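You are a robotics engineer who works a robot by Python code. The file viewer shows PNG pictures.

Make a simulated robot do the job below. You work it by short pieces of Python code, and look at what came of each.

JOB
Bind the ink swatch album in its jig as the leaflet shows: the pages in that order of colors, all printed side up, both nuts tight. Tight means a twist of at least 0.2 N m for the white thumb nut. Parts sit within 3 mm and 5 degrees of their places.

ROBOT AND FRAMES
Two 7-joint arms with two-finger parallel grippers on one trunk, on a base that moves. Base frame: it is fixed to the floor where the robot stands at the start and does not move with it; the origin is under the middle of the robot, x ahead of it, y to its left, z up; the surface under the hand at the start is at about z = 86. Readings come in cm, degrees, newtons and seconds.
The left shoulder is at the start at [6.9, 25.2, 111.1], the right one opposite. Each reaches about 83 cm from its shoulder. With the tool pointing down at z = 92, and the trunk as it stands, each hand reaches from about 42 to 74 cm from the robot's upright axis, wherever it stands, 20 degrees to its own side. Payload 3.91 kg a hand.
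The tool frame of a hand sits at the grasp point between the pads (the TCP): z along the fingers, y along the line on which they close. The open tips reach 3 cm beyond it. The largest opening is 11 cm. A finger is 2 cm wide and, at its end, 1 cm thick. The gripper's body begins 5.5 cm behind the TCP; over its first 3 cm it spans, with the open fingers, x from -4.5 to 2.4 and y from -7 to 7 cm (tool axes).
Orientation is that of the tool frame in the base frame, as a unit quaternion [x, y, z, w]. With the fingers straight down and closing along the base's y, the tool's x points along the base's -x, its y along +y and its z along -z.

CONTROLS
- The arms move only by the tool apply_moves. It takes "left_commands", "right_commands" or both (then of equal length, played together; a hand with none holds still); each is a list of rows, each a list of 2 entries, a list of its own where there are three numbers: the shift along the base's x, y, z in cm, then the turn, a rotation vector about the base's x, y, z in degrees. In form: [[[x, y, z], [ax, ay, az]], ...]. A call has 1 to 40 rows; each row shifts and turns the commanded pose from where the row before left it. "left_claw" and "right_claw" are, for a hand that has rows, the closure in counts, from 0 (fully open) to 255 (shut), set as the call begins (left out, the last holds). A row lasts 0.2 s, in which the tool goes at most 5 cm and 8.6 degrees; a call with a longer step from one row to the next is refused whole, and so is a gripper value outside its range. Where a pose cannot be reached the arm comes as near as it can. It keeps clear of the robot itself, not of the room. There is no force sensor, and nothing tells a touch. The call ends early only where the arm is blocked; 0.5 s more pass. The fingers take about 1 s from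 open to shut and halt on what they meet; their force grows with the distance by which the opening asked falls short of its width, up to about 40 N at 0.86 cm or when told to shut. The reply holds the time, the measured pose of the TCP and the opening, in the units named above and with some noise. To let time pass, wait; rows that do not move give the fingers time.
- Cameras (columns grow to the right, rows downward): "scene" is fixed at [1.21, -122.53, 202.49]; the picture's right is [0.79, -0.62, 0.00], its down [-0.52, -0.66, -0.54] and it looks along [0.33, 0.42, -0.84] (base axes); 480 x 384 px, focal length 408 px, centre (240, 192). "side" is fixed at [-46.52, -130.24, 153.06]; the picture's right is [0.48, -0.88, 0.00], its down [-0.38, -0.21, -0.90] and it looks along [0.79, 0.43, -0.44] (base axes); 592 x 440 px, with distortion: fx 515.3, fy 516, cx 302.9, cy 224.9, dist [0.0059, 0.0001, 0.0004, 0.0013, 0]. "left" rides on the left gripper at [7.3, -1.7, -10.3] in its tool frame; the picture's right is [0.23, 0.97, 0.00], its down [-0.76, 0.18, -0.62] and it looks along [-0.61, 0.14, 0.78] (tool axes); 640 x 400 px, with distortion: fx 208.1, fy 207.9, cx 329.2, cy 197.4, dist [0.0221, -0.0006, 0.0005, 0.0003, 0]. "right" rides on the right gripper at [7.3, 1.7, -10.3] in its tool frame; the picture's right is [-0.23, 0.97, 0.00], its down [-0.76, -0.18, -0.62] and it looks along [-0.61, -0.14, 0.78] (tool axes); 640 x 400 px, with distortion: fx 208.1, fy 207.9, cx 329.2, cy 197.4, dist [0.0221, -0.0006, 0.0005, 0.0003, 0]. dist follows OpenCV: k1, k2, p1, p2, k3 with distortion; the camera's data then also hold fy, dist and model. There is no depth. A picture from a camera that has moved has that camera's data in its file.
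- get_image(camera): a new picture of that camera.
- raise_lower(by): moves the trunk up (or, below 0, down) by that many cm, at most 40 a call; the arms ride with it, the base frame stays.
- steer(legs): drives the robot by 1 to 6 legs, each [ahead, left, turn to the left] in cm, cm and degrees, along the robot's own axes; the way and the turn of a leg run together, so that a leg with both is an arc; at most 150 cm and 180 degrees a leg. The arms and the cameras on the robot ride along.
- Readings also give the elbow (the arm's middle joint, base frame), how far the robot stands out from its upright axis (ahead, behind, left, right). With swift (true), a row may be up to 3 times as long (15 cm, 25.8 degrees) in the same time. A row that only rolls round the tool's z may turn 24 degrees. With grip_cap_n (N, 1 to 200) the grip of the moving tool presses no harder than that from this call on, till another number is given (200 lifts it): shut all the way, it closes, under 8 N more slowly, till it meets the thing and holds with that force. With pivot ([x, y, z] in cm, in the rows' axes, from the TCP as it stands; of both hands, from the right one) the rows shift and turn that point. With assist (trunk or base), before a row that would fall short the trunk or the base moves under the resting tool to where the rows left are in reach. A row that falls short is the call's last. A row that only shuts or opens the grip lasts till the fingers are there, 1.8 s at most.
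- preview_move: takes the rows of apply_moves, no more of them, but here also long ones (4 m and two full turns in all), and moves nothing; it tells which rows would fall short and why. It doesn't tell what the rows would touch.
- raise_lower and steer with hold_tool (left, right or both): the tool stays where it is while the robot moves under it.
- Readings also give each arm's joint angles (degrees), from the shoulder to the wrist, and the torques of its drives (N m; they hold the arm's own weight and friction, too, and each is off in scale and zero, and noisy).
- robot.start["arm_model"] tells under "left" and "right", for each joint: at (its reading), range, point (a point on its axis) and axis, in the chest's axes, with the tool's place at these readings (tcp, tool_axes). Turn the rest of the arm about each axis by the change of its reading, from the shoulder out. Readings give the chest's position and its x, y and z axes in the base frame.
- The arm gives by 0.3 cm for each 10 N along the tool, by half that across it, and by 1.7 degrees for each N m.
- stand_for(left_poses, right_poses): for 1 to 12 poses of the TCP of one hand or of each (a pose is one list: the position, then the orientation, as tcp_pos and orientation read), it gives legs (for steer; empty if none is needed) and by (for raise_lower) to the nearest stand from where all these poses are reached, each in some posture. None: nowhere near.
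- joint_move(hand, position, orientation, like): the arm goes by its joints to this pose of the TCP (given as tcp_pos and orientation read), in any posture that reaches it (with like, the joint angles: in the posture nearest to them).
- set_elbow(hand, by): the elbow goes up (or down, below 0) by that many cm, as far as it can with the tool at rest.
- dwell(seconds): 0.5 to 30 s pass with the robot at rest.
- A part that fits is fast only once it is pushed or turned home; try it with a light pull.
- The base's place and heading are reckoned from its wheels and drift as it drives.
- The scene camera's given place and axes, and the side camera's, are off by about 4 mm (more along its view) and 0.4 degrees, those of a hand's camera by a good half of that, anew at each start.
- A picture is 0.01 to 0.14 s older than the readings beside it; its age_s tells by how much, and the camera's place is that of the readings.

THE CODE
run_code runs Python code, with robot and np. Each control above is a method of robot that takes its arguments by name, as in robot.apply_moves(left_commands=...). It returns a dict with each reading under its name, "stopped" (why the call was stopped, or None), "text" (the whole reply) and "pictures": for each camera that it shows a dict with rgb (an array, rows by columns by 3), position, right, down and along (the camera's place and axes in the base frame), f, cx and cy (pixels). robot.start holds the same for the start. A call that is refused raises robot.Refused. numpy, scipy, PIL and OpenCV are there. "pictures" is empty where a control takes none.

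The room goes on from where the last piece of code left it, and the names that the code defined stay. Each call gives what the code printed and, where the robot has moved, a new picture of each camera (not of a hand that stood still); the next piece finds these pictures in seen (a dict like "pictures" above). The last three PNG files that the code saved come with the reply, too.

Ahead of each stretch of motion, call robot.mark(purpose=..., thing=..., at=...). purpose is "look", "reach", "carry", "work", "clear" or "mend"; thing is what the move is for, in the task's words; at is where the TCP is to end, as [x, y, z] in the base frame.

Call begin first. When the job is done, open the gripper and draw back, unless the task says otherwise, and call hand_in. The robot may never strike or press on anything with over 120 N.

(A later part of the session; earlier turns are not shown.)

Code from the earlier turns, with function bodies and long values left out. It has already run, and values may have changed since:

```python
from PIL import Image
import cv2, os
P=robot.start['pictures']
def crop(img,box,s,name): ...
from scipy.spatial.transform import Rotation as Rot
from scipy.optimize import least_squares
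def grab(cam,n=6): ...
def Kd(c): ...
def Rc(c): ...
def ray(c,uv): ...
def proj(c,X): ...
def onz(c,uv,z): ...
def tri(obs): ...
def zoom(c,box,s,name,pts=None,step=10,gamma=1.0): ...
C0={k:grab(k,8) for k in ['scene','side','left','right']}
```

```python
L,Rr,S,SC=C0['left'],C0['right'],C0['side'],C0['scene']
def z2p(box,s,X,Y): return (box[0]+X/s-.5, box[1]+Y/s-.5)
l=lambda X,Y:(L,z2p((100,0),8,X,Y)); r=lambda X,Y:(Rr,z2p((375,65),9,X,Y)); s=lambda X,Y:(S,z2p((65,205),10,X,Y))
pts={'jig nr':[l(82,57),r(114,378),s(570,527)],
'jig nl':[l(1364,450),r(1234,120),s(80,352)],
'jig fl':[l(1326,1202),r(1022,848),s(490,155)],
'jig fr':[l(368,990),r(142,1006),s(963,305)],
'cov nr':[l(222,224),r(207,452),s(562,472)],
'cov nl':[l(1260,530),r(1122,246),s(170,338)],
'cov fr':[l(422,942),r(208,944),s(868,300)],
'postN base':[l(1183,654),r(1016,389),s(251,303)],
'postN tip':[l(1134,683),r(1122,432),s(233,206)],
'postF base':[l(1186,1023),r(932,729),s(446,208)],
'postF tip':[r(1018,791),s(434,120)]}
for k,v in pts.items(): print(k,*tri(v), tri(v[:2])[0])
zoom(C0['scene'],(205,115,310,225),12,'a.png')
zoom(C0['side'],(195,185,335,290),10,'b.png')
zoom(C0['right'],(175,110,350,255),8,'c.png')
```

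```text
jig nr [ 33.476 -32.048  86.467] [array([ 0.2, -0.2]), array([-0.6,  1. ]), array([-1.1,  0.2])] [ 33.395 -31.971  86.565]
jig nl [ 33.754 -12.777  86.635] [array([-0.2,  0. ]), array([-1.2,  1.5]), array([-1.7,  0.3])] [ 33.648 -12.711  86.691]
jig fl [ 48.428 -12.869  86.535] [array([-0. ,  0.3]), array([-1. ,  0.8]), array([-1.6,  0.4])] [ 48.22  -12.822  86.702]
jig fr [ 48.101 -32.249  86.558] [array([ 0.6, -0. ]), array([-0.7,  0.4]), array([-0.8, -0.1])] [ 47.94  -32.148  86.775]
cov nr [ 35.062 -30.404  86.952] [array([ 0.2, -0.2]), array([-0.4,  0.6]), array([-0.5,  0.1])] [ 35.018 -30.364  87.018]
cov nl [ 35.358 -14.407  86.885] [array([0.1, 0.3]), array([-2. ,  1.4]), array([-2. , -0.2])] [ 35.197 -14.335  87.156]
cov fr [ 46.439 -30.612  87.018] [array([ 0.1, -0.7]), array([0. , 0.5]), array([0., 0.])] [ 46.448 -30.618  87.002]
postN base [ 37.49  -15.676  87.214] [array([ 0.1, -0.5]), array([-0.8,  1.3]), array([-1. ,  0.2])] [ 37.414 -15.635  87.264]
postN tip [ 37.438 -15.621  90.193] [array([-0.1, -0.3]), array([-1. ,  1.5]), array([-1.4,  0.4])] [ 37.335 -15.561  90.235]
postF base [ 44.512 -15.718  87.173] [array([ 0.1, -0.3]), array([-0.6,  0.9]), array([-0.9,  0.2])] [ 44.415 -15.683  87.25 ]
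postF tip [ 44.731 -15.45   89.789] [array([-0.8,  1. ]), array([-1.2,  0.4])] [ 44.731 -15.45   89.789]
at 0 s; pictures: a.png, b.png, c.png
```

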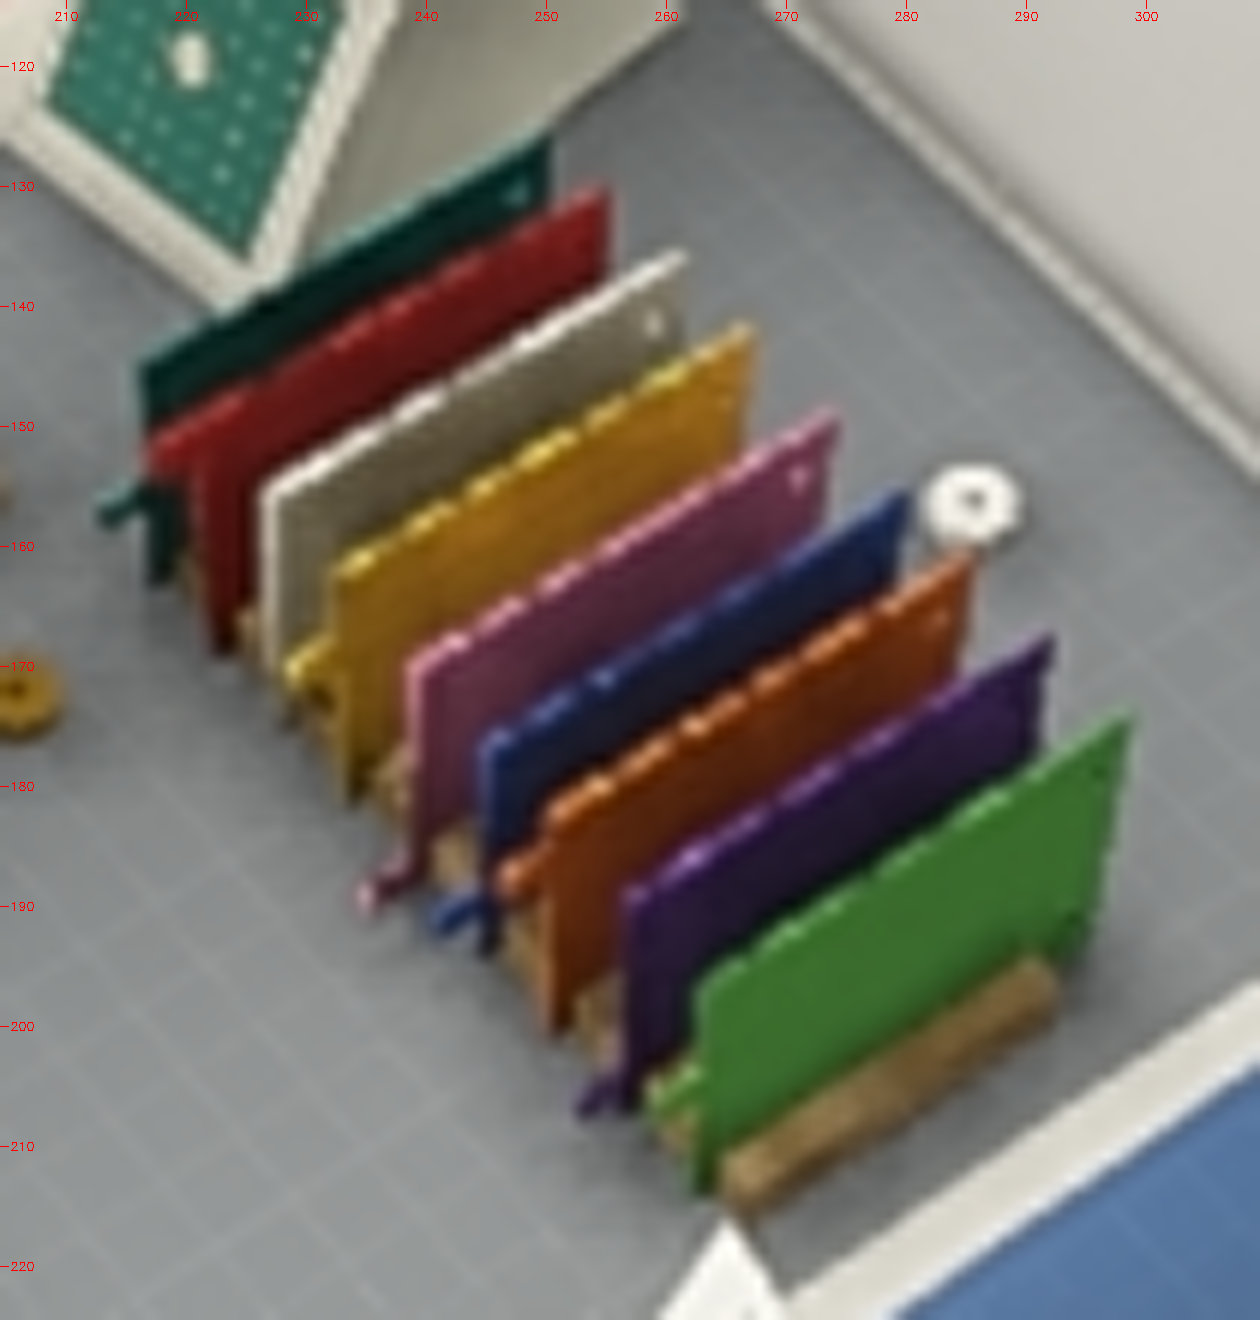

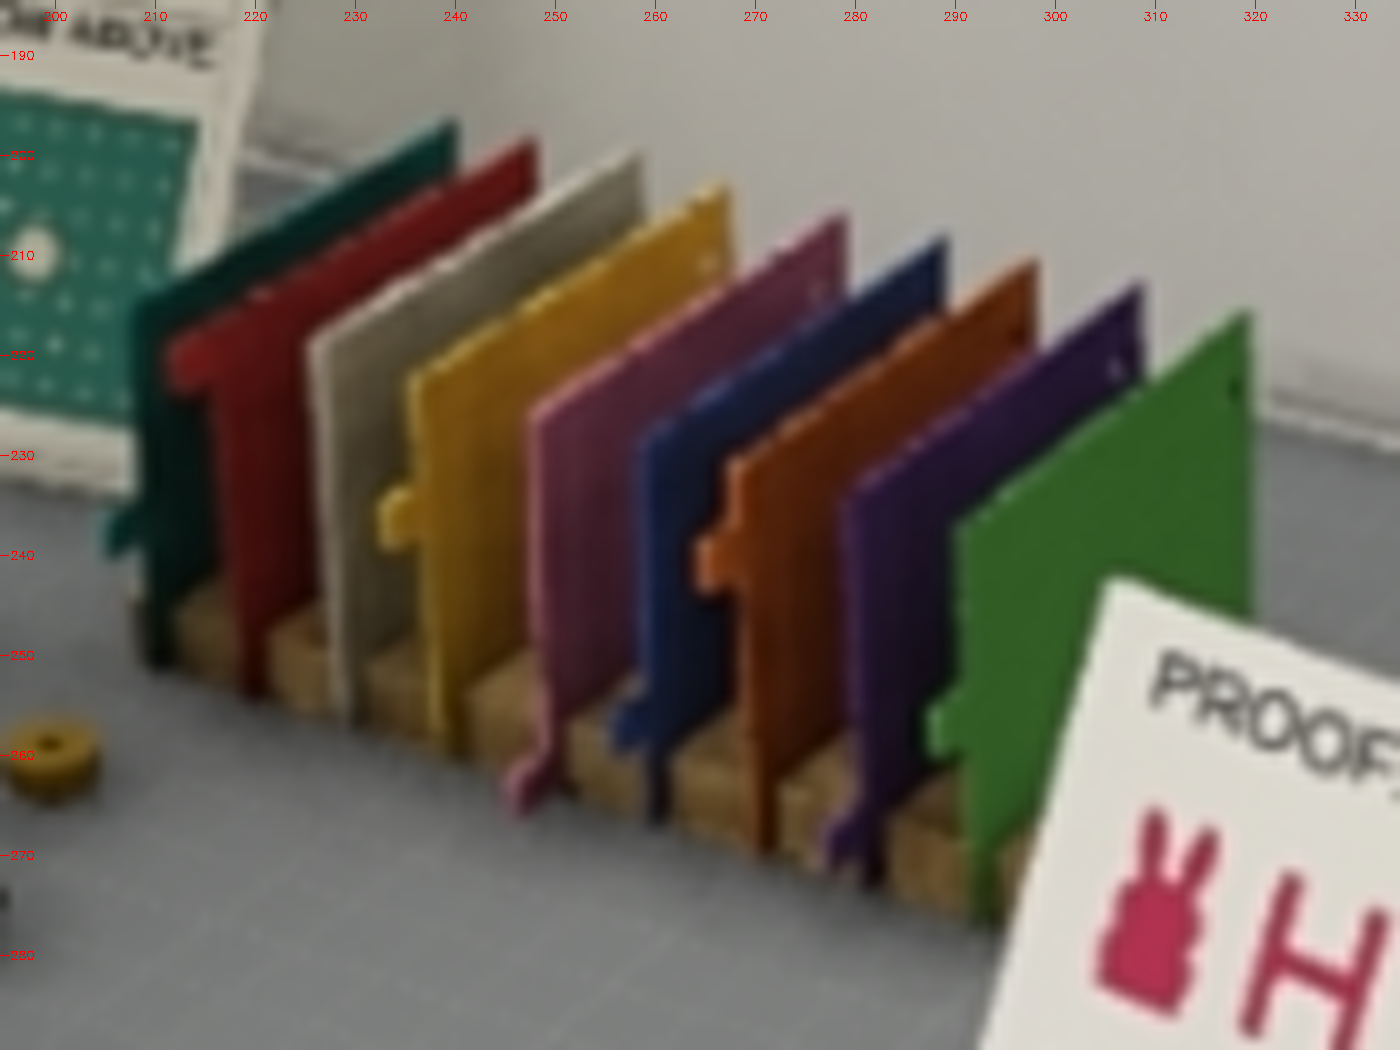

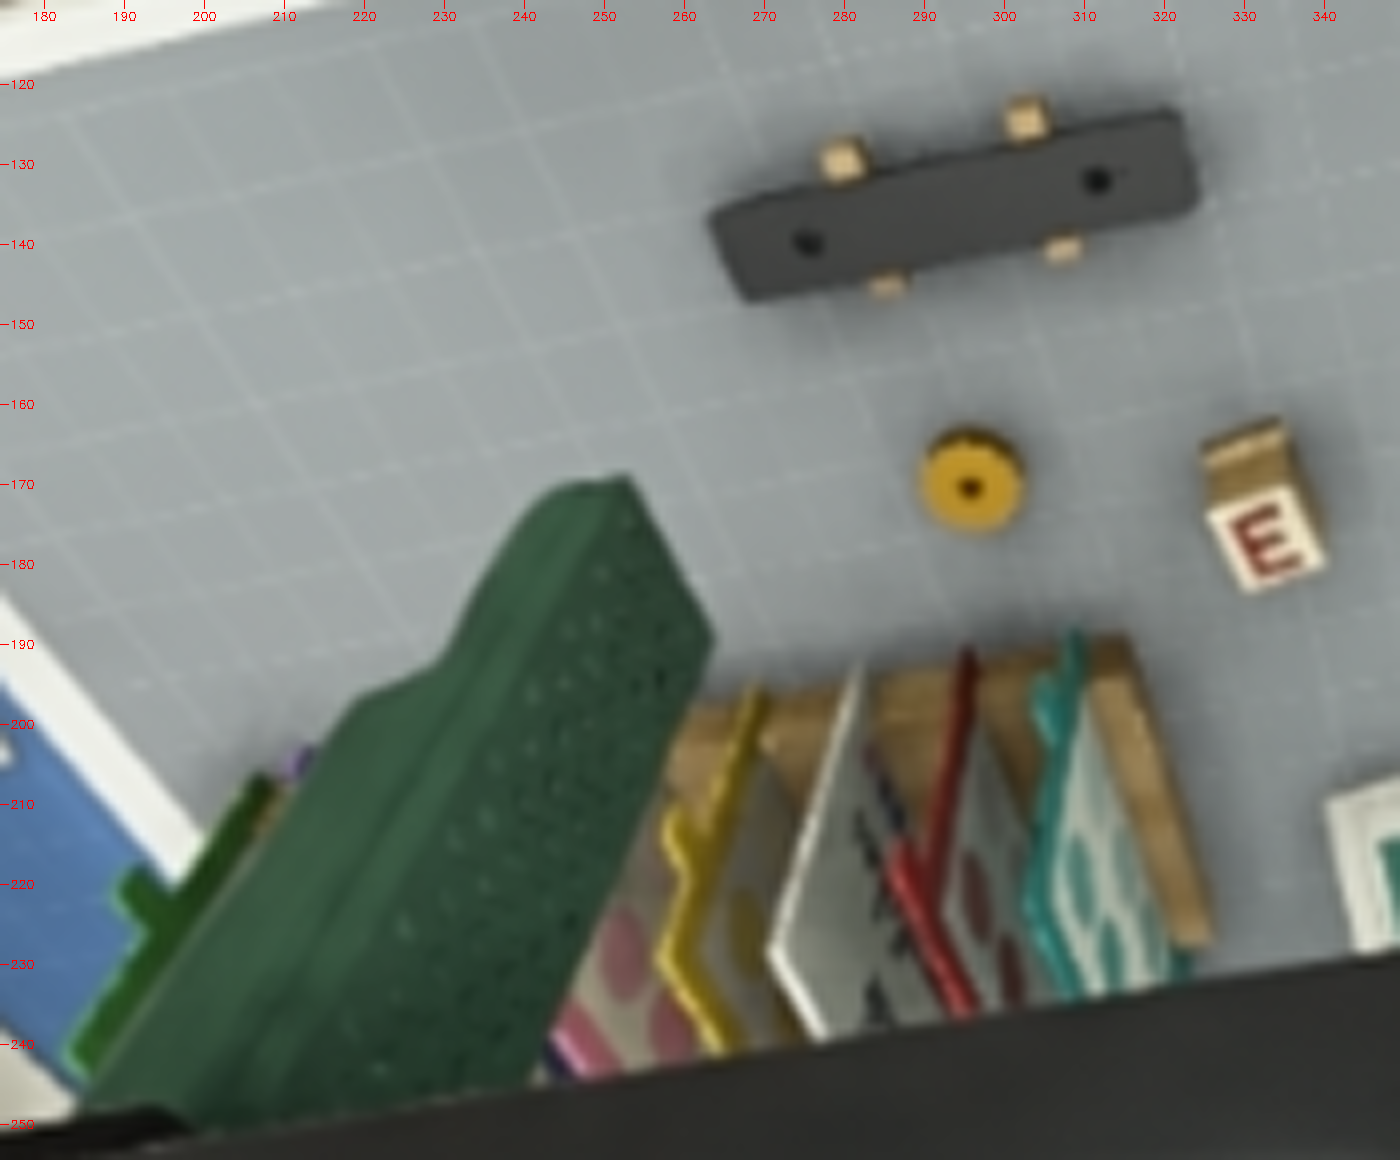

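```python
sc=lambda X,Y:(SC,z2p((205,115),12,X,Y)); s2=lambda X,Y:(S,z2p((195,185),10,X,Y)); r2=lambda X,Y:(Rr,z2p((175,110),8,X,Y))
near={'teal':[sc(143,365),s2(134,305),r2(1036,915)],'cover':[sc(268,492),s2(315,343),r2(778,955)],'yellow':[sc(340,572),s2(414,378),r2(670,957)],
'pink':[sc(414,668),s2(534,413),r2(558,1025)],'blue':[sc(487,742),s2(644,438)],'orange':[sc(553,810),s2(735,462)],'purple':[sc(630,898),s2(848,495)],'green':[sc(701,988),s2(960,532),r2(76,1058)]}
far={'teal':[sc(548,135),s2(455,120)],'red':[sc(607,187),s2(535,136)],'cover':[sc(686,252),s2(638,153)],'yellow':[sc(752,326),s2(727,184)],'pink':[sc(836,410),s2(846,213)],'blue':[sc(905,490),s2(945,236)],'orange':[sc(970,552),s2(1037,259)],'purple':[sc(1053,636),s2(1141,283)],'green':[sc(1130,712),s2(1250,310)]}
for k,v in near.items(): print('near',k,*tri(v),tri(v[:2])[0])
for k,v in far.items(): print('far',k,*tri(v))
bot={'teal':[sc(155,585),s2(155,668),r2(1075,630)],'red':[sc(220,657),s2(252,697),r2(968,648)],'yellow':[sc(352,805),s2(442,762),r2(758,686)],'green':[sc(700,1195),s2(980,925),r2(262,776)]}
for k,v in bot.items(): print('bot',k,*tri(v),tri(v[:2])[0])
print('red tab',tri([sc(148,445),s2(170,350),r2(897,846)]))
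print('hole green',tri([sc(1100,772),s2(1235,388)]))
print('hole pink',tri([sc(798,476),s2(818,292)]))
print('bar h1',tri([r2(1097,181),s(993,612)]),'h2',tri([r2(808,243),s(1210,682)]))
print('bar c',tri([r2(1180,110),s(905,615)]),tri([r2(1200,208),s(968,573)]),tri([r2(745,303),s(1307,695)]))
print('ynut',tri([r2(971,488),s(1350,544)]))
print('E',tri([r2(1268,540),s(1185,380)]))
print('nut A',onz(SC,sc(973,499)[1],87.2))
print('nut B',onz(L,(1224/2,287/2),87.2))
print('edge',[onz(Rr,p,86) for p in [(170,111),(300,80),(400,60)]])
print('edge L',[onz(L,p,86) for p in [(400,22),(500,58)]])
print('leaflet bottom',onz(L,(81,147),86),onz(L,(317,167),86))
print('leaflet top',tri([(SC,(174,12)),(S,(117,122))]),tri([(SC,(258,66)),(S,(232,131))]))
print('HELLO',tri([(SC,(265.5,216)),(S,(306,242.5))]),tri([(SC,(332,320)),(S,(446,295))]),onz(SC,(247,248),86),onz(SC,(303,344),86))
print('stamp holder',onz(L,(305,54),88),onz(L,(298,103),88),onz(L,(458,98),88))
```

```text
near teal [ 47.685 -50.535  97.138] [array([0.5, 1. ]), array([-0.4, -0.5]), array([0.2, 0.1])] [ 48.041 -50.161  96.829]
near cover [ 47.205 -56.69   97.653] [array([0. , 1.9]), array([-0.4, -0.5]), array([0.5, 0.5])] [ 47.998 -55.992  97.08 ]
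near yellow [ 47.259 -59.626  97.166] [array([-0.3,  1.8]), array([-0.5,  0.1]), array([0.4, 1. ])] [ 48.001 -59.091  96.792]
near pink [ 47.915 -62.992  97.296] [array([ 1.6, -0.7]), array([ 0.1, -2.1]), array([-0.2, -2.1])] [ 47.592 -62.963  96.91 ]
near blue [ 47.632 -66.136  96.969] [array([1. , 0.6]), array([-0.9, -0.2])] [ 47.632 -66.136  96.969]
near orange [ 47.648 -68.8    96.933] [array([0.8, 0.5]), array([-0.7, -0.2])] [ 47.648 -68.8    96.933]
near purple [ 47.508 -72.105  96.899] [array([0.8, 0.5]), array([-0.7, -0.2])] [ 47.508 -72.105  96.899]
near green [ 46.907 -75.592  97.183] [array([0.6, 1.1]), array([-0.6, -0.7]), array([ 0.2, -0.1])] [ 47.246 -75.335  96.828]
far teal [ 62.086 -50.488  96.897] [array([0.6, 0.3]), array([-0.5, -0.1])]
far red [ 62.185 -53.095  96.912] [array([0.7, 0.4]), array([-0.6, -0.2])]
far cover [ 62.367 -56.393  97.008] [array([0.7, 0.4]), array([-0.6, -0.2])]
far yellow [ 62.253 -59.383  96.737] [array([0.6, 0.4]), array([-0.5, -0.1])]
far pink [ 62.196 -63.159  96.709] [array([0.9, 0.5]), array([-0.7, -0.2])]
far blue [ 61.745 -66.525  96.925] [array([0.8, 0.5]), array([-0.7, -0.2])]
far orange [ 61.822 -69.232  96.826] [array([1.1, 0.7]), array([-0.9, -0.2])]
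far purple [ 61.627 -72.565  96.91 ] [array([0.7, 0.4]), array([-0.6, -0.1])]
far green [ 61.625 -75.712  96.848] [array([0.9, 0.6]), array([-0.7, -0.2])]
bot teal [ 47.405 -50.288  86.421] [array([-0.1,  1.9]), array([-0.7, -0.1]), array([0.4, 0.8])] [ 48.263 -49.574  85.828]
bot red [ 47.367 -53.504  86.381] [array([-0.2,  1.9]), array([-0.7, -0. ]), array([0.4, 0.9])] [ 48.202 -52.869  85.847]
bot yellow [ 47.199 -59.902  86.378] [array([-0.4,  1.8]), array([-0.2, -0.4]), array([0.4, 0.5])] [ 48.124 -59.155  85.606]
bot green [ 47.    -75.946  86.356] [array([0. , 1.9]), array([-0.7, -0.6]), array([0.4, 0.4])] [ 47.817 -75.436  85.656]
red tab (array([ 45.487, -53.147,  96.991]), [array([-0.6,  2.8]), array([-1.2,  0.8]), array([0.6, 2.3])])
hole green (array([ 60.72 , -75.797,  95.004]), [array([0.8, 0.5]), array([-0.6, -0.2])])
hole pink (array([ 60.884, -63.108,  94.856]), [array([0.5, 0.3]), array([-0.4, -0.1])])
bar h1 (array([ 34.5  , -45.947,  87.252]), [array([-0.1,  0.6]), array([-0.6,  0.4])]) h2 (array([ 34.397, -53.011,  87.292]), [array([-0.1,  0.6]), array([-0.7,  0.5])])
bar c (array([ 33.507, -43.743,  86.989]), [array([-0.3,  1. ]), array([-1.1,  0.6])]) (array([ 35.771, -43.828,  87.09 ]), [array([-0.2,  0.8]), array([-0.9,  0.6])]) (array([ 35.537, -55.163,  87.008]), [array([-0.1,  0.3]), array([-0.4,  0.3])])
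ynut (array([ 41.72 , -51.489,  87.109]), [array([-0.1,  0.4]), array([-0.4,  0.4])])
E (array([ 44.112, -44.059,  88.764]), [array([-0.2,  0.7]), array([-0.8,  0.7])])
nut A [ 68.603 -62.501  87.2  ]
nut B [33.423 45.531 87.2  ]
edge [array([ 25.591, -69.483,  86.   ]), array([ 26.052, -45.522,  86.   ]), array([ 27.039, -29.557,  86.   ])]
edge L [array([26.294,  3.499, 86.   ]), array([26.806, 19.001, 86.   ])]
leaflet bottom [ 55.85  -45.065  86.   ] [50.056 -2.895 86.   ]
leaflet top (array([ 66.939,   0.114, 110.797]), [array([2.3, 1.4]), array([-1.7, -0.8])]) (array([ 71.438, -42.225, 112.233]), [array([0.3, 0.1]), array([-0.2, -0.1])])
HELLO (array([ 42.539, -82.027,  99.439]), [array([1.1, 0.7]), array([-0.9, -0.2])]) (array([  36.431, -114.874,   99.641]), [array([0.5, 0.4]), array([-0.5, -0.1])]) [ 35.95  -81.549  86.   ] [  30.192 -113.433   86.   ]
stamp holder [32.284 -7.926 88.   ] [38.576 -8.012 88.   ] [32.497 15.252 88.   ]
at 0 s; pictures: none, as the robot has not moved
```

```python
st=robot.start
def chest(r): return np.array(r['chest position']),np.array(r['chest axes']).T
def fk(side,q,r=None):
    m=st['arm_model'][side]; r=r or st
    P=np.array(m['point'],float); A=np.array(m['axis'],float); A/=np.linalg.norm(A,axis=1)[:,None]
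    R=np.eye(3); t=np.zeros(3); pts=[];ax=[]
    for i in range(7):
        pts.append(R@P[i]+t); ax.append(R@A[i])
        Ri=Rot.from_rotvec(A[i]*np.radians(q[i]-m['at'][i])).as_matrix()
        t=R@(P[i]-Ri@P[i])+t; R=R@Ri
    c,Rch=chest(r)
    tcp=c+Rch@(R@np.array(m['tcp'])+t); Rt=Rch@R@np.array(m['tool_axes']).T
    return tcp,Rt,np.array([c+Rch@p for p in pts]),np.array([Rch@a for a in ax])
for sd in ['left','right']:
    print(fk(sd,st[sd+'_joint angles']))
tcp,Rt,pts,ax=fk('right',st['right_joint angles'])
extra=[tcp,tcp+[0,0,-3],Rr['position']]+[tcp+Rt@np.array(p) for p in [(-4.5,-7,-5.5),(-4.5,7,-5.5),(2.4,-7,-5.5),(2.4,7,-5.5)]]
zoom(S,(0,30,190,220),7,'a.png',pts=proj(S,list(pts[3:])+extra))
zoom(SC,(10,0,190,190),7,'b.png',pts=proj(SC,list(pts[3:])+extra))
# finger profile from the right camera (side plane tool x=+1)
tp=np.array(st['right_tcp_pos']); Rt=Rot.from_quat(st['right_orientation']).as_matrix()
def ontool(c,uv,tp,Rt,axis,val):
    o=Rt.T@(c['position']-tp); v=Rt.T@ray(c,uv); return o+v*(val-o[axis])/v[axis]
for XY in [(325,637),(385,613),(430,607),(490,640),(600,767),(650,775),(712,767),(1040,1070)]:
    print(XY,ontool(Rr,r(*XY)[1],tp,Rt,0,1.0),ontool(Rr,r(*XY)[1],tp,Rt,1,5.5))
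print(ontool(Rr,r(322,865)[1],tp,Rt,1,5.5))
zoom(Rr,(120,120,560,320),3,'c.png',step=20)
```

```text
(array([ 36.401,  -3.717, 111.701]), array([[-1.   , -0.002, -0.   ],
       [-0.002,  1.   , -0.   ],
       [ 0.   , -0.   , -1.   ]]), array([[  6.88 ,  18.19 , 111.081],
       [  6.88 ,  25.19 , 111.081],
       [ 16.247,  26.323, 114.353],
       [ 38.152,  26.081, 122.819],
       [ 39.48 ,  16.432, 126.1  ],
       [ 36.409,  -3.713, 130.701],
       [ 36.404,  -3.717, 125.196]]), array([[ 0.   , -1.   ,  0.   ],
       [-0.329,  0.   ,  0.944],
       [-0.938, -0.113, -0.327],
       [ 0.346, -0.259, -0.902],
       [ 0.147,  0.964, -0.22 ],
       [ 0.989, -0.151,  0.   ],
       [ 0.   ,  0.   ,  1.   ]]))
(array([ 28.114, -41.174, 114.513]), array([[-1.   ,  0.001,  0.002],
       [ 0.001,  1.   ,  0.001],
       [-0.002,  0.002, -1.   ]]), array([[  6.88 , -18.21 , 111.081],
       [  6.88 , -25.21 , 111.081],
       [  4.243, -33.804, 115.431],
       [  0.708, -53.911, 127.043],
       [ 10.059, -51.301, 130.413],
       [ 28.078, -41.201, 133.516],
       [ 28.088, -41.189, 128.01 ]]), array([[ 0.   , -1.   ,  0.   ],
       [-0.855,  0.   , -0.518],
       [-0.264, -0.861,  0.435],
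       [-0.415,  0.509,  0.754],
       [ 0.863,  0.483,  0.148],
       [ 0.489, -0.872, -0.   ],
       [ 0.002,  0.001, -1.   ]]))
(325, 637) [1.    5.506 2.463] [1.01  5.5   2.443]
(385, 613) [1.    5.963 2.634] [1.67  5.5   1.231]
(430, 607) [1.    6.247 2.576] [2.013 5.5   0.464]
(490, 640) [1.    6.405 1.896] [ 2.186  5.5   -0.448]
(600, 767) [1.    6.354 0.003] [ 2.131  5.5   -1.885]
(650, 775) [ 1.     6.549 -0.196] [ 2.333  5.5   -2.379]
(712, 767) [ 1.     6.864 -0.242] [ 2.628  5.5   -2.897]
(1040, 1070) [ 1.     6.889 -3.317] [ 2.651  5.5   -5.187]
[-0.821  5.5    2.433]
at 0 s; pictures: a.png, b.png, c.png
```

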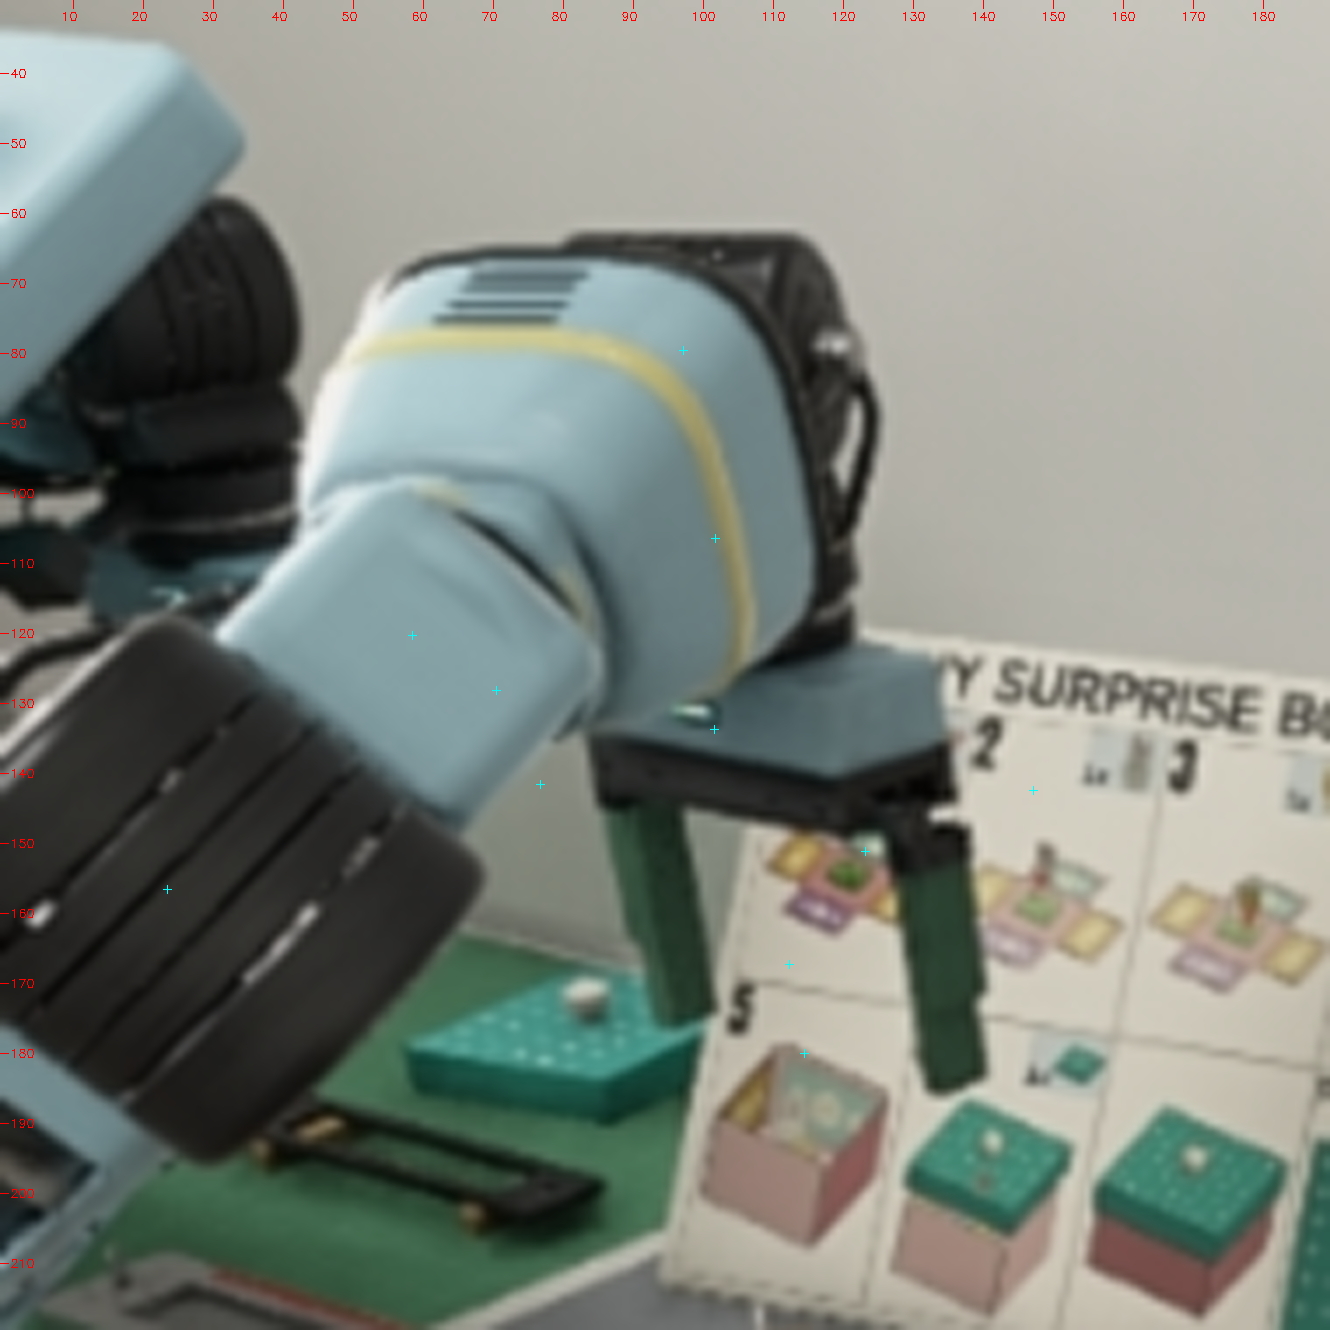

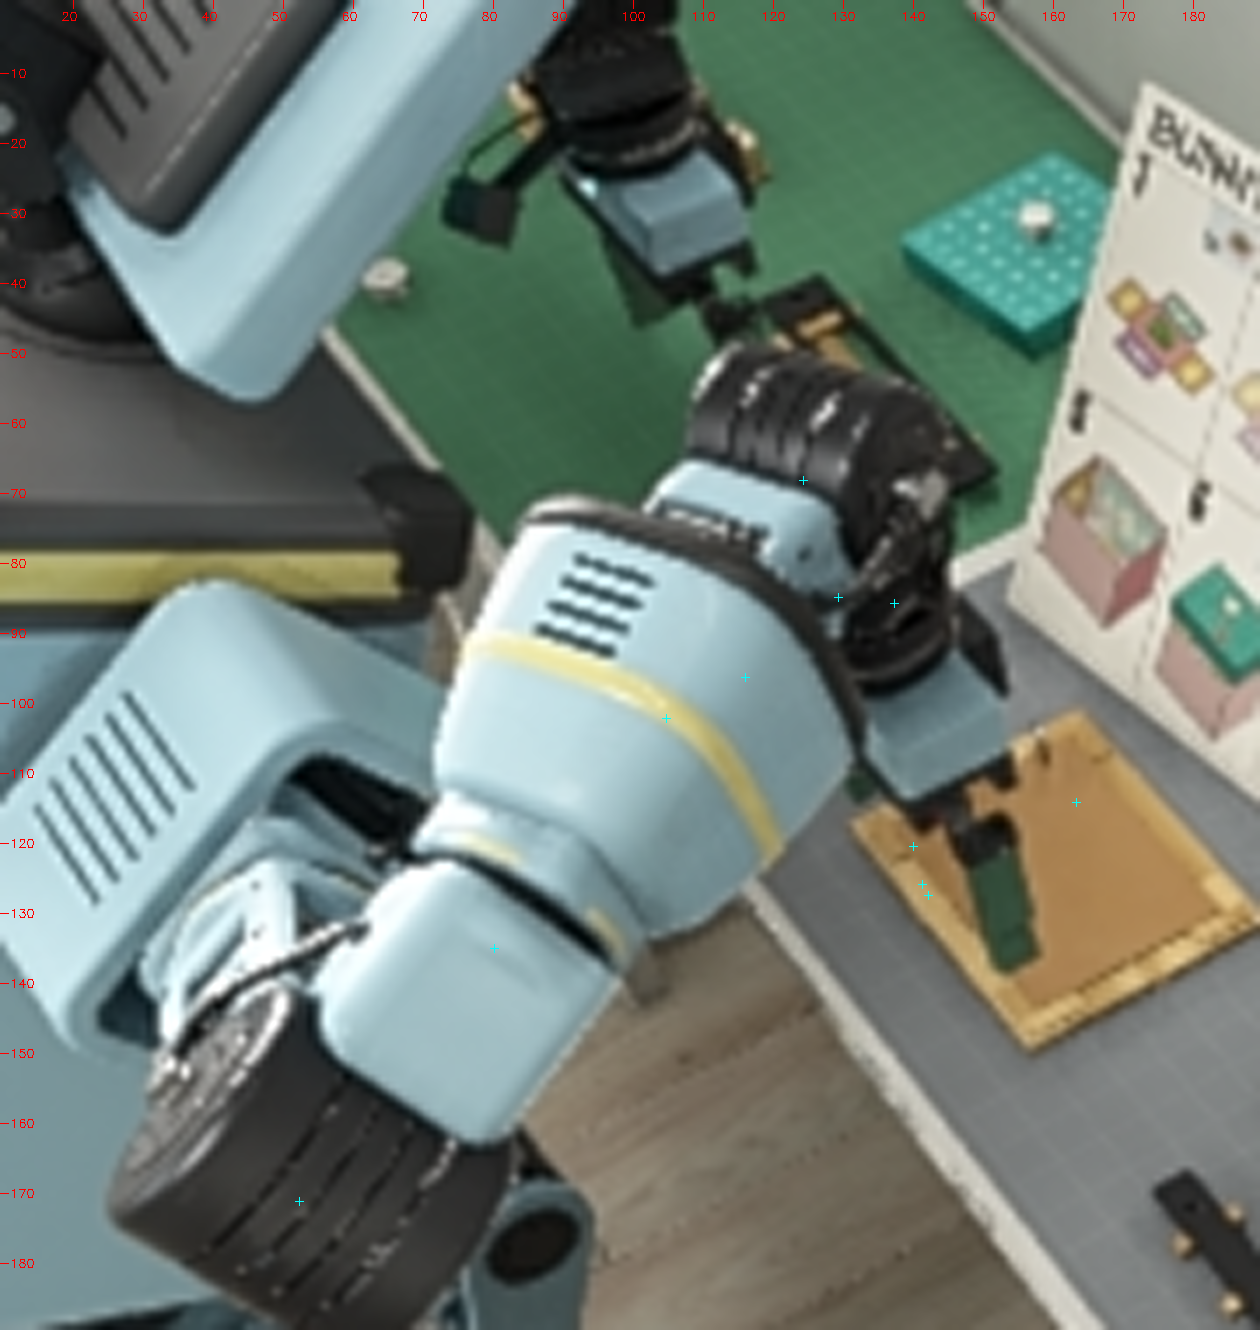

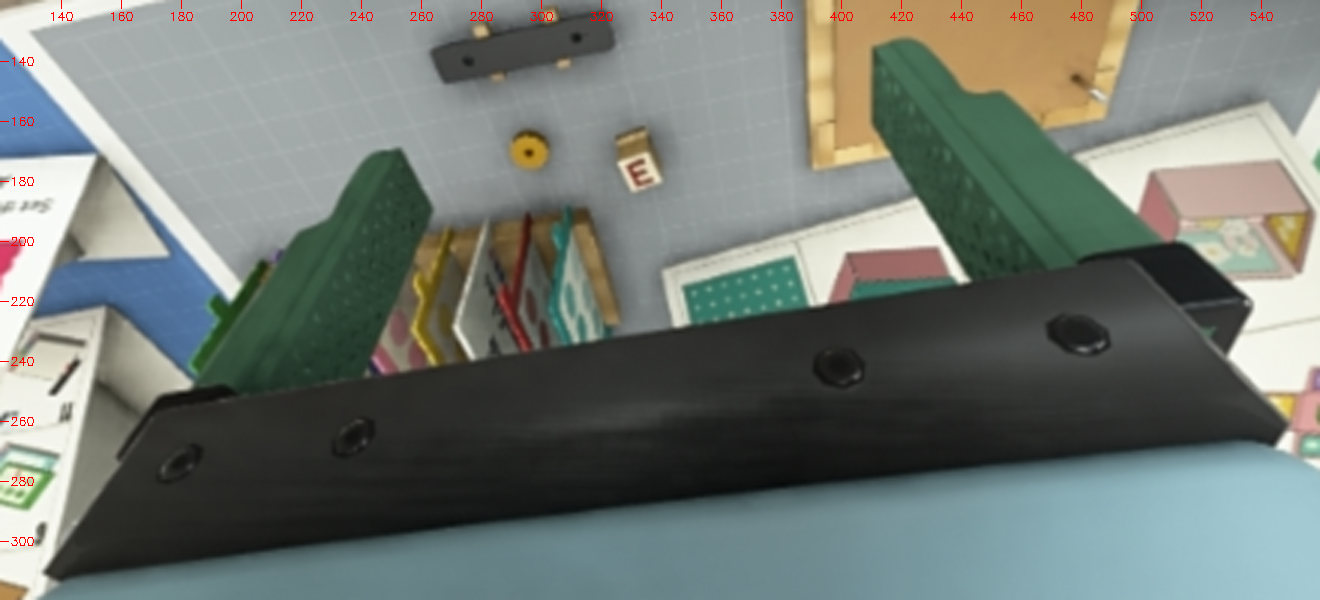

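```python
def Rm(x=None,y=None,z=None):
    if x is None: x=np.cross(y,z)
    if y is None: y=np.cross(z,x)
    if z is None: z=np.cross(x,y)
    return np.array([x,y,z],float).T
def rv(ax,deg): 
    ax=np.array(ax,float); return Rot.from_rotvec(ax/np.linalg.norm(ax)*np.radians(deg)).as_matrix()
def ik(side,p,R,q0,r=None,elb=None,w=0.002):
    lim=np.array(st['arm_model'][side]['range'])
    def f(q):
        t,Rt,pts,_=fk(side,q,r)
        e=[t-p,Rot.from_matrix(Rt@R.T).as_rotvec()*30,w*(q-q0)]
        if elb is not None: e.append([0.05*(pts[3][2]-elb)])
        return np.concatenate(e)
    s_=least_squares(f,np.clip(q0,lim[:,0]+.1,lim[:,1]-.1),bounds=(lim[:,0],lim[:,1]))
    return s_.x,np.linalg.norm(s_.fun[:6]),fk(side,s_.x,r)[2]
Rrack=Rm(x=[0,0,1],z=[1,0,0])
def Rjig(th): return rv([1,0,0],-th)@Rm(x=[1,0,0],z=[0,1,0])
print(Rjig(25))
rng=np.random.default_rng(0)
lim=np.array(st['arm_model']['right']['range'])
for name,p,R in [('pink',[47,-63,94],Rrack),('teal',[47,-50.4,94],Rrack),('green',[47,-75.6,94],Rrack),('jig',[43.4,-15.7-13.7*.906,90+13.7*.42],Rjig(25))]:
    for elb in [100,110,120]:
        sols=[]
        for i in range(14):
            q,e,pts=ik('right',np.array(p),R,rng.uniform(lim[:,0],lim[:,1]),elb=elb,w=1e-5)
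            if e<.05 and abs(pts[3][2]-elb)<1 and not any(np.abs(q-s_).max()<4 for s_ in sols): sols.append(q); print(name,elb,q.round(0),pts[3].round(0))
```

```text
[[ 1.     0.     0.   ]
 [ 0.    -0.423  0.906]
 [ 0.    -0.906 -0.423]]
pink 100 [ 100.   11.  106.   98. -164.  113. -100.] [ 37. -34. 100.]
pink 100 [ -18.   63.   37.   98.   26.   13. -137.] [ -1. -56. 100.]
pink 100 [ 162.  117. -143.   98. -154.  -13.   43.] [ -1. -56. 100.]
pink 110 [ 120.   19.  121.   98.  -11. -114.   56.] [ 38. -38. 110.]
pink 120 [144.  36. 136.  98. -44. -99.  28.] [ 31. -47. 120.]
pink 120 [  9. 111. -41.  98. -77. -61.   7.] [ 13. -57. 120.]
pink 120 [ 144.   36.  136.   98.  136.   99. -152.] [ 31. -47. 120.]
teal 100 [-20.  63.  30. 120. -56. -17. -59.] [ -2. -56. 100.]
teal 100 [ 101.  -11.  108.  120. -158.  115. -100.] [ 38. -22. 100.]
teal 100 [ 101.  -11.  108.  120.   22. -115.   80.] [ 38. -22. 100.]
teal 100 [-20.  63.  30. 120. 124.  17. 121.] [ -2. -56. 100.]
teal 110 [-66.  79.  61. 120. -66. -37. -35.] [  3. -58. 110.]
teal 110 [ 114.  101. -119.  120.  114.   37.  145.] [  3. -58. 110.]
teal 110 [ 114.  101. -119.  120.  -66.  -37.  -35.] [  3. -58. 110.]
teal 120 [ 140.   16.  139.  120.  152.  112. -154.] [ 37. -36. 120.]
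teal 120 [  9. 111. -34. 120. 117.  63. 160.] [ 13. -57. 120.]
teal 120 [  9. 111. -34. 120. -63. -63. -20.] [ 13. -57. 120.]
green 100 [  95.   32.  104.   65. -164.  101.  -99.] [ 31. -45. 100.]
green 100 [   3.   68.   26.   65.   -3.   35. -107.] [  4. -57. 100.]
green 100 [  96.   32.  105.   65.   15. -101.   80.] [ 31. -45. 100.]
green 110 [121.  42. 127.  65. -26. -99.  56.] [ 30. -49. 110.]
green 110 [  90.   93. -100.   65.   59.   46. -140.] [  8. -59. 110.]
green 110 [ -66.   87.   59.   65.   56.   45. -138.] [  7. -59. 109.]
green 110 [ 121.   42.  127.   65.  154.   99. -124.] [ 30. -49. 110.]
green 110 [  91.   93. -100.   65. -121.  -46.   40.] [  8. -59. 110.]
jig 100 [ 52.  69. -21. 108. -48.  71.  20.] [ 15. -56. 100.]
jig 110 [115.  80. -98. 108. -27.  59.   2.] [ 16. -57. 110.]
jig 110 [-65. 100.  82. 108. -27.  59.   2.] [ 16. -57. 110.]
jig 120 [-14. 115.  16. 108.   1.  54. -24.] [ 19. -55. 120.]
at 0 s; pictures: none, as the robot has not moved
```

```python
from scipy.interpolate import CubicSpline, PchipInterpolator
def rows_from(poses):
    out=[]
    for (p0,R0),(p1,R1) in zip(poses[:-1],poses[1:]):
        out.append([list(np.round(np.array(p1)-np.array(p0),4)),list(np.round(np.degrees(Rot.from_matrix(R1@R0.T).as_rotvec()),4))])
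    return [[[float(x) for x in a],[float(x) for x in b]] for a,b in out]
def slerp(R0,R1,t): return Rot.from_rotvec(Rot.from_matrix(R1@R0.T).as_rotvec()*t).as_matrix()@R0
def line(p0,R0,p1,R1,n=None,dp=4.,da=7.5):
    p0=np.array(p0,float);p1=np.array(p1,float)
    a=np.degrees(np.linalg.norm(Rot.from_matrix(R1@R0.T).as_rotvec()))
    n=n or max(1,int(np.ceil(max(np.linalg.norm(p1-p0)/dp,a/da))))
    return [(p0+(p1-p0)*i/n,slerp(R0,R1,i/n)) for i in range(n+1)]
def pose(r,side): return np.array(r[side+'_tcp_pos']),Rot.from_quat(r[side+'_orientation']).as_matrix()
def Robs(b): return rv([1,0,0],-b)@Rm(x=[0,-1,0],z=[0,0,-1])
print(Robs(15))
pL=np.array([41,-14.3,106])-Robs(15)@np.array([7.3,-1.7,-10.3]); print(pL)
pv=robot.preview_move(left_commands=rows_from(line(*pose(st,'left'),pL,Robs(15))))
print(pv)
p0,R0=pose(st,'right')
for sg in [1,-1]:
    n=24
    ps=[(p0+(np.array([41,-63,93.2])-p0)*i/n, rv([1,0,-1],sg*180*i/n)@R0) for i in range(n+1)]
    print(robot.preview_move(right_commands=rows_from(ps))['text'])
```

```text
[[ 0.    -1.     0.   ]
 [-0.966  0.    -0.259]
 [ 0.259  0.    -0.966]]
[39.3   -9.915 94.162]
{'stopped': None, 'text': 'every row is in reach', 'every row is in reach': '', 'pictures': {}}
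every row is in reach
right hand would fall short: row 9, 10, 11, 12, 13, 14, 15, 16, 17, 18, 19, 20, 21, 22, 23, 24 (row 9: joint 4 at its end (1 is at the shoulder); short by 0.7 cm and 4.0 degrees; another posture of the arm reaches the last pose; with assist the robot looks for a place from which the rows are in reach)
at 0 s; pictures: scene, side
```

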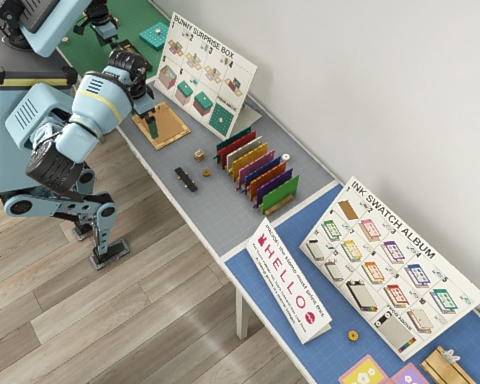

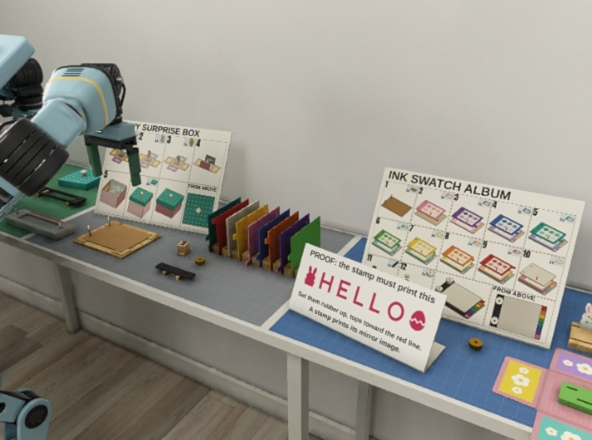

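```python
def sim(side,poses,q,r=None,show=True,every=2):
    q=np.array(q,float); out=[]
    for i,(p,R) in enumerate(poses):
        q,e,pts=ik(side,np.array(p),R,q,r,w=0.003)
        out.append(q)
        if show and (i%every==0 or i==len(poses)-1): print(i,np.round(p,1),q.round(0),'e%.2f'%e,'elb',pts[3].round(0),'wr',pts[5].round(0))
    return out
n=24
psA=[(p0+(np.array([41,-63,93.2])-p0)*i/n, rv([1,0,-1],180*i/n)@R0) for i in range(n+1)]
qs=sim('right',psA,st['right_joint angles'])
pj=np.array([42.6,-15.7-13.5*.94,91+13.5*.342])
def cyc(y):
    return [(np.array([47,y,93.2]),Rrack),(np.array([43,y,106]),Rrack),(pj+[0,-5,5],Rjig(20)),(pj,Rjig(20))]
ps=[psA[-1]]
for w in cyc(-63): ps+=line(*ps[-1],*w)[1:]
print(); qs=sim('right',ps,qs[-1])
for y,y2 in [(-63,-72.4),(-63,-50.4),(-75.6,-63),(-50.4,-75.6)]:
    key=[psA[i] for i in (0,6,12,18)]+[(np.array([41,y,93.2]),Rrack)]+cyc(y)+[(pj+[-3,-5,5],Rjig(20)),(np.array([38,y2,99]),Rrack),(np.array([47,y2,93.2]),Rrack),(np.array([43,y2,106]),Rrack),(pj+[0,-5,5],Rjig(20))]
    try: print(y,y2,robot.preview_move(right_commands=rows_from(key))['text'])
    except robot.Refused as e: print('ref',e)
```

```text
0 [ 28.1 -41.1 114.5] [ 60. 121.  -2. 125. 130. -98.  29.] e0.00 elb [  1. -54. 127.] wr [ 28. -41. 134.]
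2 [ 29.2 -42.9 112.8] [ 67. 118. -15. 121. 133. -94.  33.] e0.00 elb [ -0. -55. 125.] wr [ 29. -46. 131.]
4 [ 30.3 -44.8 111. ] [ 72. 119. -28. 117. 137. -89.  34.] e0.00 elb [ -1. -55. 124.] wr [ 29. -51. 129.]
6 [ 31.3 -46.6 109.2] [ 76. 119. -39. 113. 142. -82.  35.] e0.00 elb [ -2. -55. 123.] wr [ 28. -56. 125.]
8 [ 32.4 -48.4 107.4] [ 79. 119. -49. 110. 149. -76.  35.] e0.00 elb [ -3. -55. 122.] wr [ 28. -60. 122.]
10 [ 33.5 -50.2 105.6] [ 82. 119. -59. 106. 157. -70.  35.] e0.00 elb [ -3. -56. 121.] wr [ 26. -63. 118.]
12 [ 34.6 -52.1 103.9] [ 88. 118. -70. 104. 164. -65.  36.] e0.00 elb [ -4. -56. 119.] wr [ 25. -65. 113.]
14 [ 35.6 -53.9 102.1] [106. 117. -87. 102. 164. -60.  44.] e0.00 elb [ -5. -56. 114.] wr [ 24. -67. 109.]
16 [ 36.7 -55.7 100.3] [ 123.  118. -102.  101.  164.  -54.   52.] e0.00 elb [ -6. -56. 109.] wr [ 22. -67. 105.]
18 [ 37.8 -57.5  98.5] [ 137.  121. -114.  101.  164.  -47.   59.] e0.00 elb [ -7. -55. 105.] wr [ 22. -67. 101.]
20 [ 38.9 -59.4  96.8] [ 147.  124. -123.  102.  164.  -38.   65.] e0.00 elb [ -7. -54. 102.] wr [ 21. -66.  98.]
22 [ 39.9 -61.2  95. ] [ 154.  128. -129.  102.  164.  -28.   72.] e0.00 elb [ -7. -53.  99.] wr [ 21. -65.  95.]
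24 [ 41.  -63.   93.2] [ 160.  130. -134.  103.  164.  -16.   79.] e0.00 elb [ -7. -52.  96.] wr [ 22. -63.  93.]

0 [ 41.  -63.   93.2] [ 160.  130. -134.  103.  164.  -16.   79.] e0.00 elb [ -7. -52.  96.] wr [ 22. -63.  93.]
2 [ 47.  -63.   93.2] [ 170.  123. -143.   98.  164.  -12.   80.] e0.59 elb [ -2. -54.  97.] wr [ 28. -63.  94.]
4 [ 45.  -63.   99.6] [ 156.  120. -128.  105.  164.   -9.   88.] e0.00 elb [ -4. -55. 101.] wr [ 26. -63. 100.]
6 [ 43. -63. 106.] [ 137.  119. -108.  110.  164.   -8.   97.] e0.00 elb [ -6. -56. 106.] wr [ 24. -63. 106.]
8 [ 42.9 -59.1 105.3] [114. 117. -92. 113. 164. -13. 112.] e0.00 elb [ -6. -56. 112.] wr [ 24. -62. 109.]
10 [ 42.9 -55.1 104.6] [ 98. 117. -79. 114. 162. -21. 126.] e0.00 elb [ -4. -56. 116.] wr [ 26. -61. 111.]
12 [ 42.8 -51.2 103.8] [ 87. 115. -69. 113. 160. -30. 138.] e0.00 elb [ -2. -57. 118.] wr [ 28. -60. 112.]
14 [ 42.8 -47.2 103.1] [ 80. 111. -61. 112. 159. -40. 149.] e0.00 elb [  0. -57. 118.] wr [ 31. -58. 112.]
16 [ 42.7 -43.3 102.4] [ 75. 106. -54. 110. 157. -50. 160.] e0.00 elb [  3. -58. 117.] wr [ 34. -57. 112.]
18 [ 42.7 -39.3 101.7] [ 73.  98. -50. 108. 155. -60. 171.] e0.00 elb [  7. -59. 114.] wr [ 37. -55. 111.]
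20 [ 42.6 -35.4 101. ] [ 12.  98.   7. 105. 164. -65. 171.] e0.01 elb [ 11. -58. 115.] wr [ 41. -53. 109.]
22 [ 42.6 -30.9  98.1] [-37.  98.  51. 106. 164. -63. 172.] e0.53 elb [ 14. -58. 112.] wr [ 43. -49. 104.]
23 [ 42.6 -28.4  95.6] [-46. 100.  57. 108. 164. -58. 171.] e0.00 elb [ 15. -57. 112.] wr [ 43. -46. 102.]
-63 -72.4 right hand would fall short: row 5, 7, 9, 11, 13 (row 5: joint 1, 5 at its end (1 is at the shoulder); short by 1.0 cm and 0.0 degrees; another posture of the arm reaches the last pose; with assist the robot looks for a place from which the rows are in reach)
-63 -50.4 right hand would fall short: row 5, 7, 9, 13 (row 5: joint 1, 5 at its end (1 is at the shoulder); short by 1.0 cm and 0.0 degrees; another posture of the arm reaches the last pose; with assist the robot looks for a place from which the rows are in reach)
-75.6 -63 right hand would fall short: row 4, 5, 6, 7, 9, 11, 13 (row 4: joint 1, 5 at its end (1 is at the shoulder); short by 1.2 cm and 2.0 degrees; another posture of the arm reaches the last pose; with assist the robot looks for a place from which the rows are in reach)
-50.4 -75.6 right hand would fall short: row 5, 7, 9, 11, 12, 13 (row 5: joint 3 at its end (1 is at the shoulder); short by 2.9 cm and 0.0 degrees; another posture of the arm reaches the last pose; with assist the robot looks for a place from which the rows are in reach)
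at 0 s; pictures: scene, side
```

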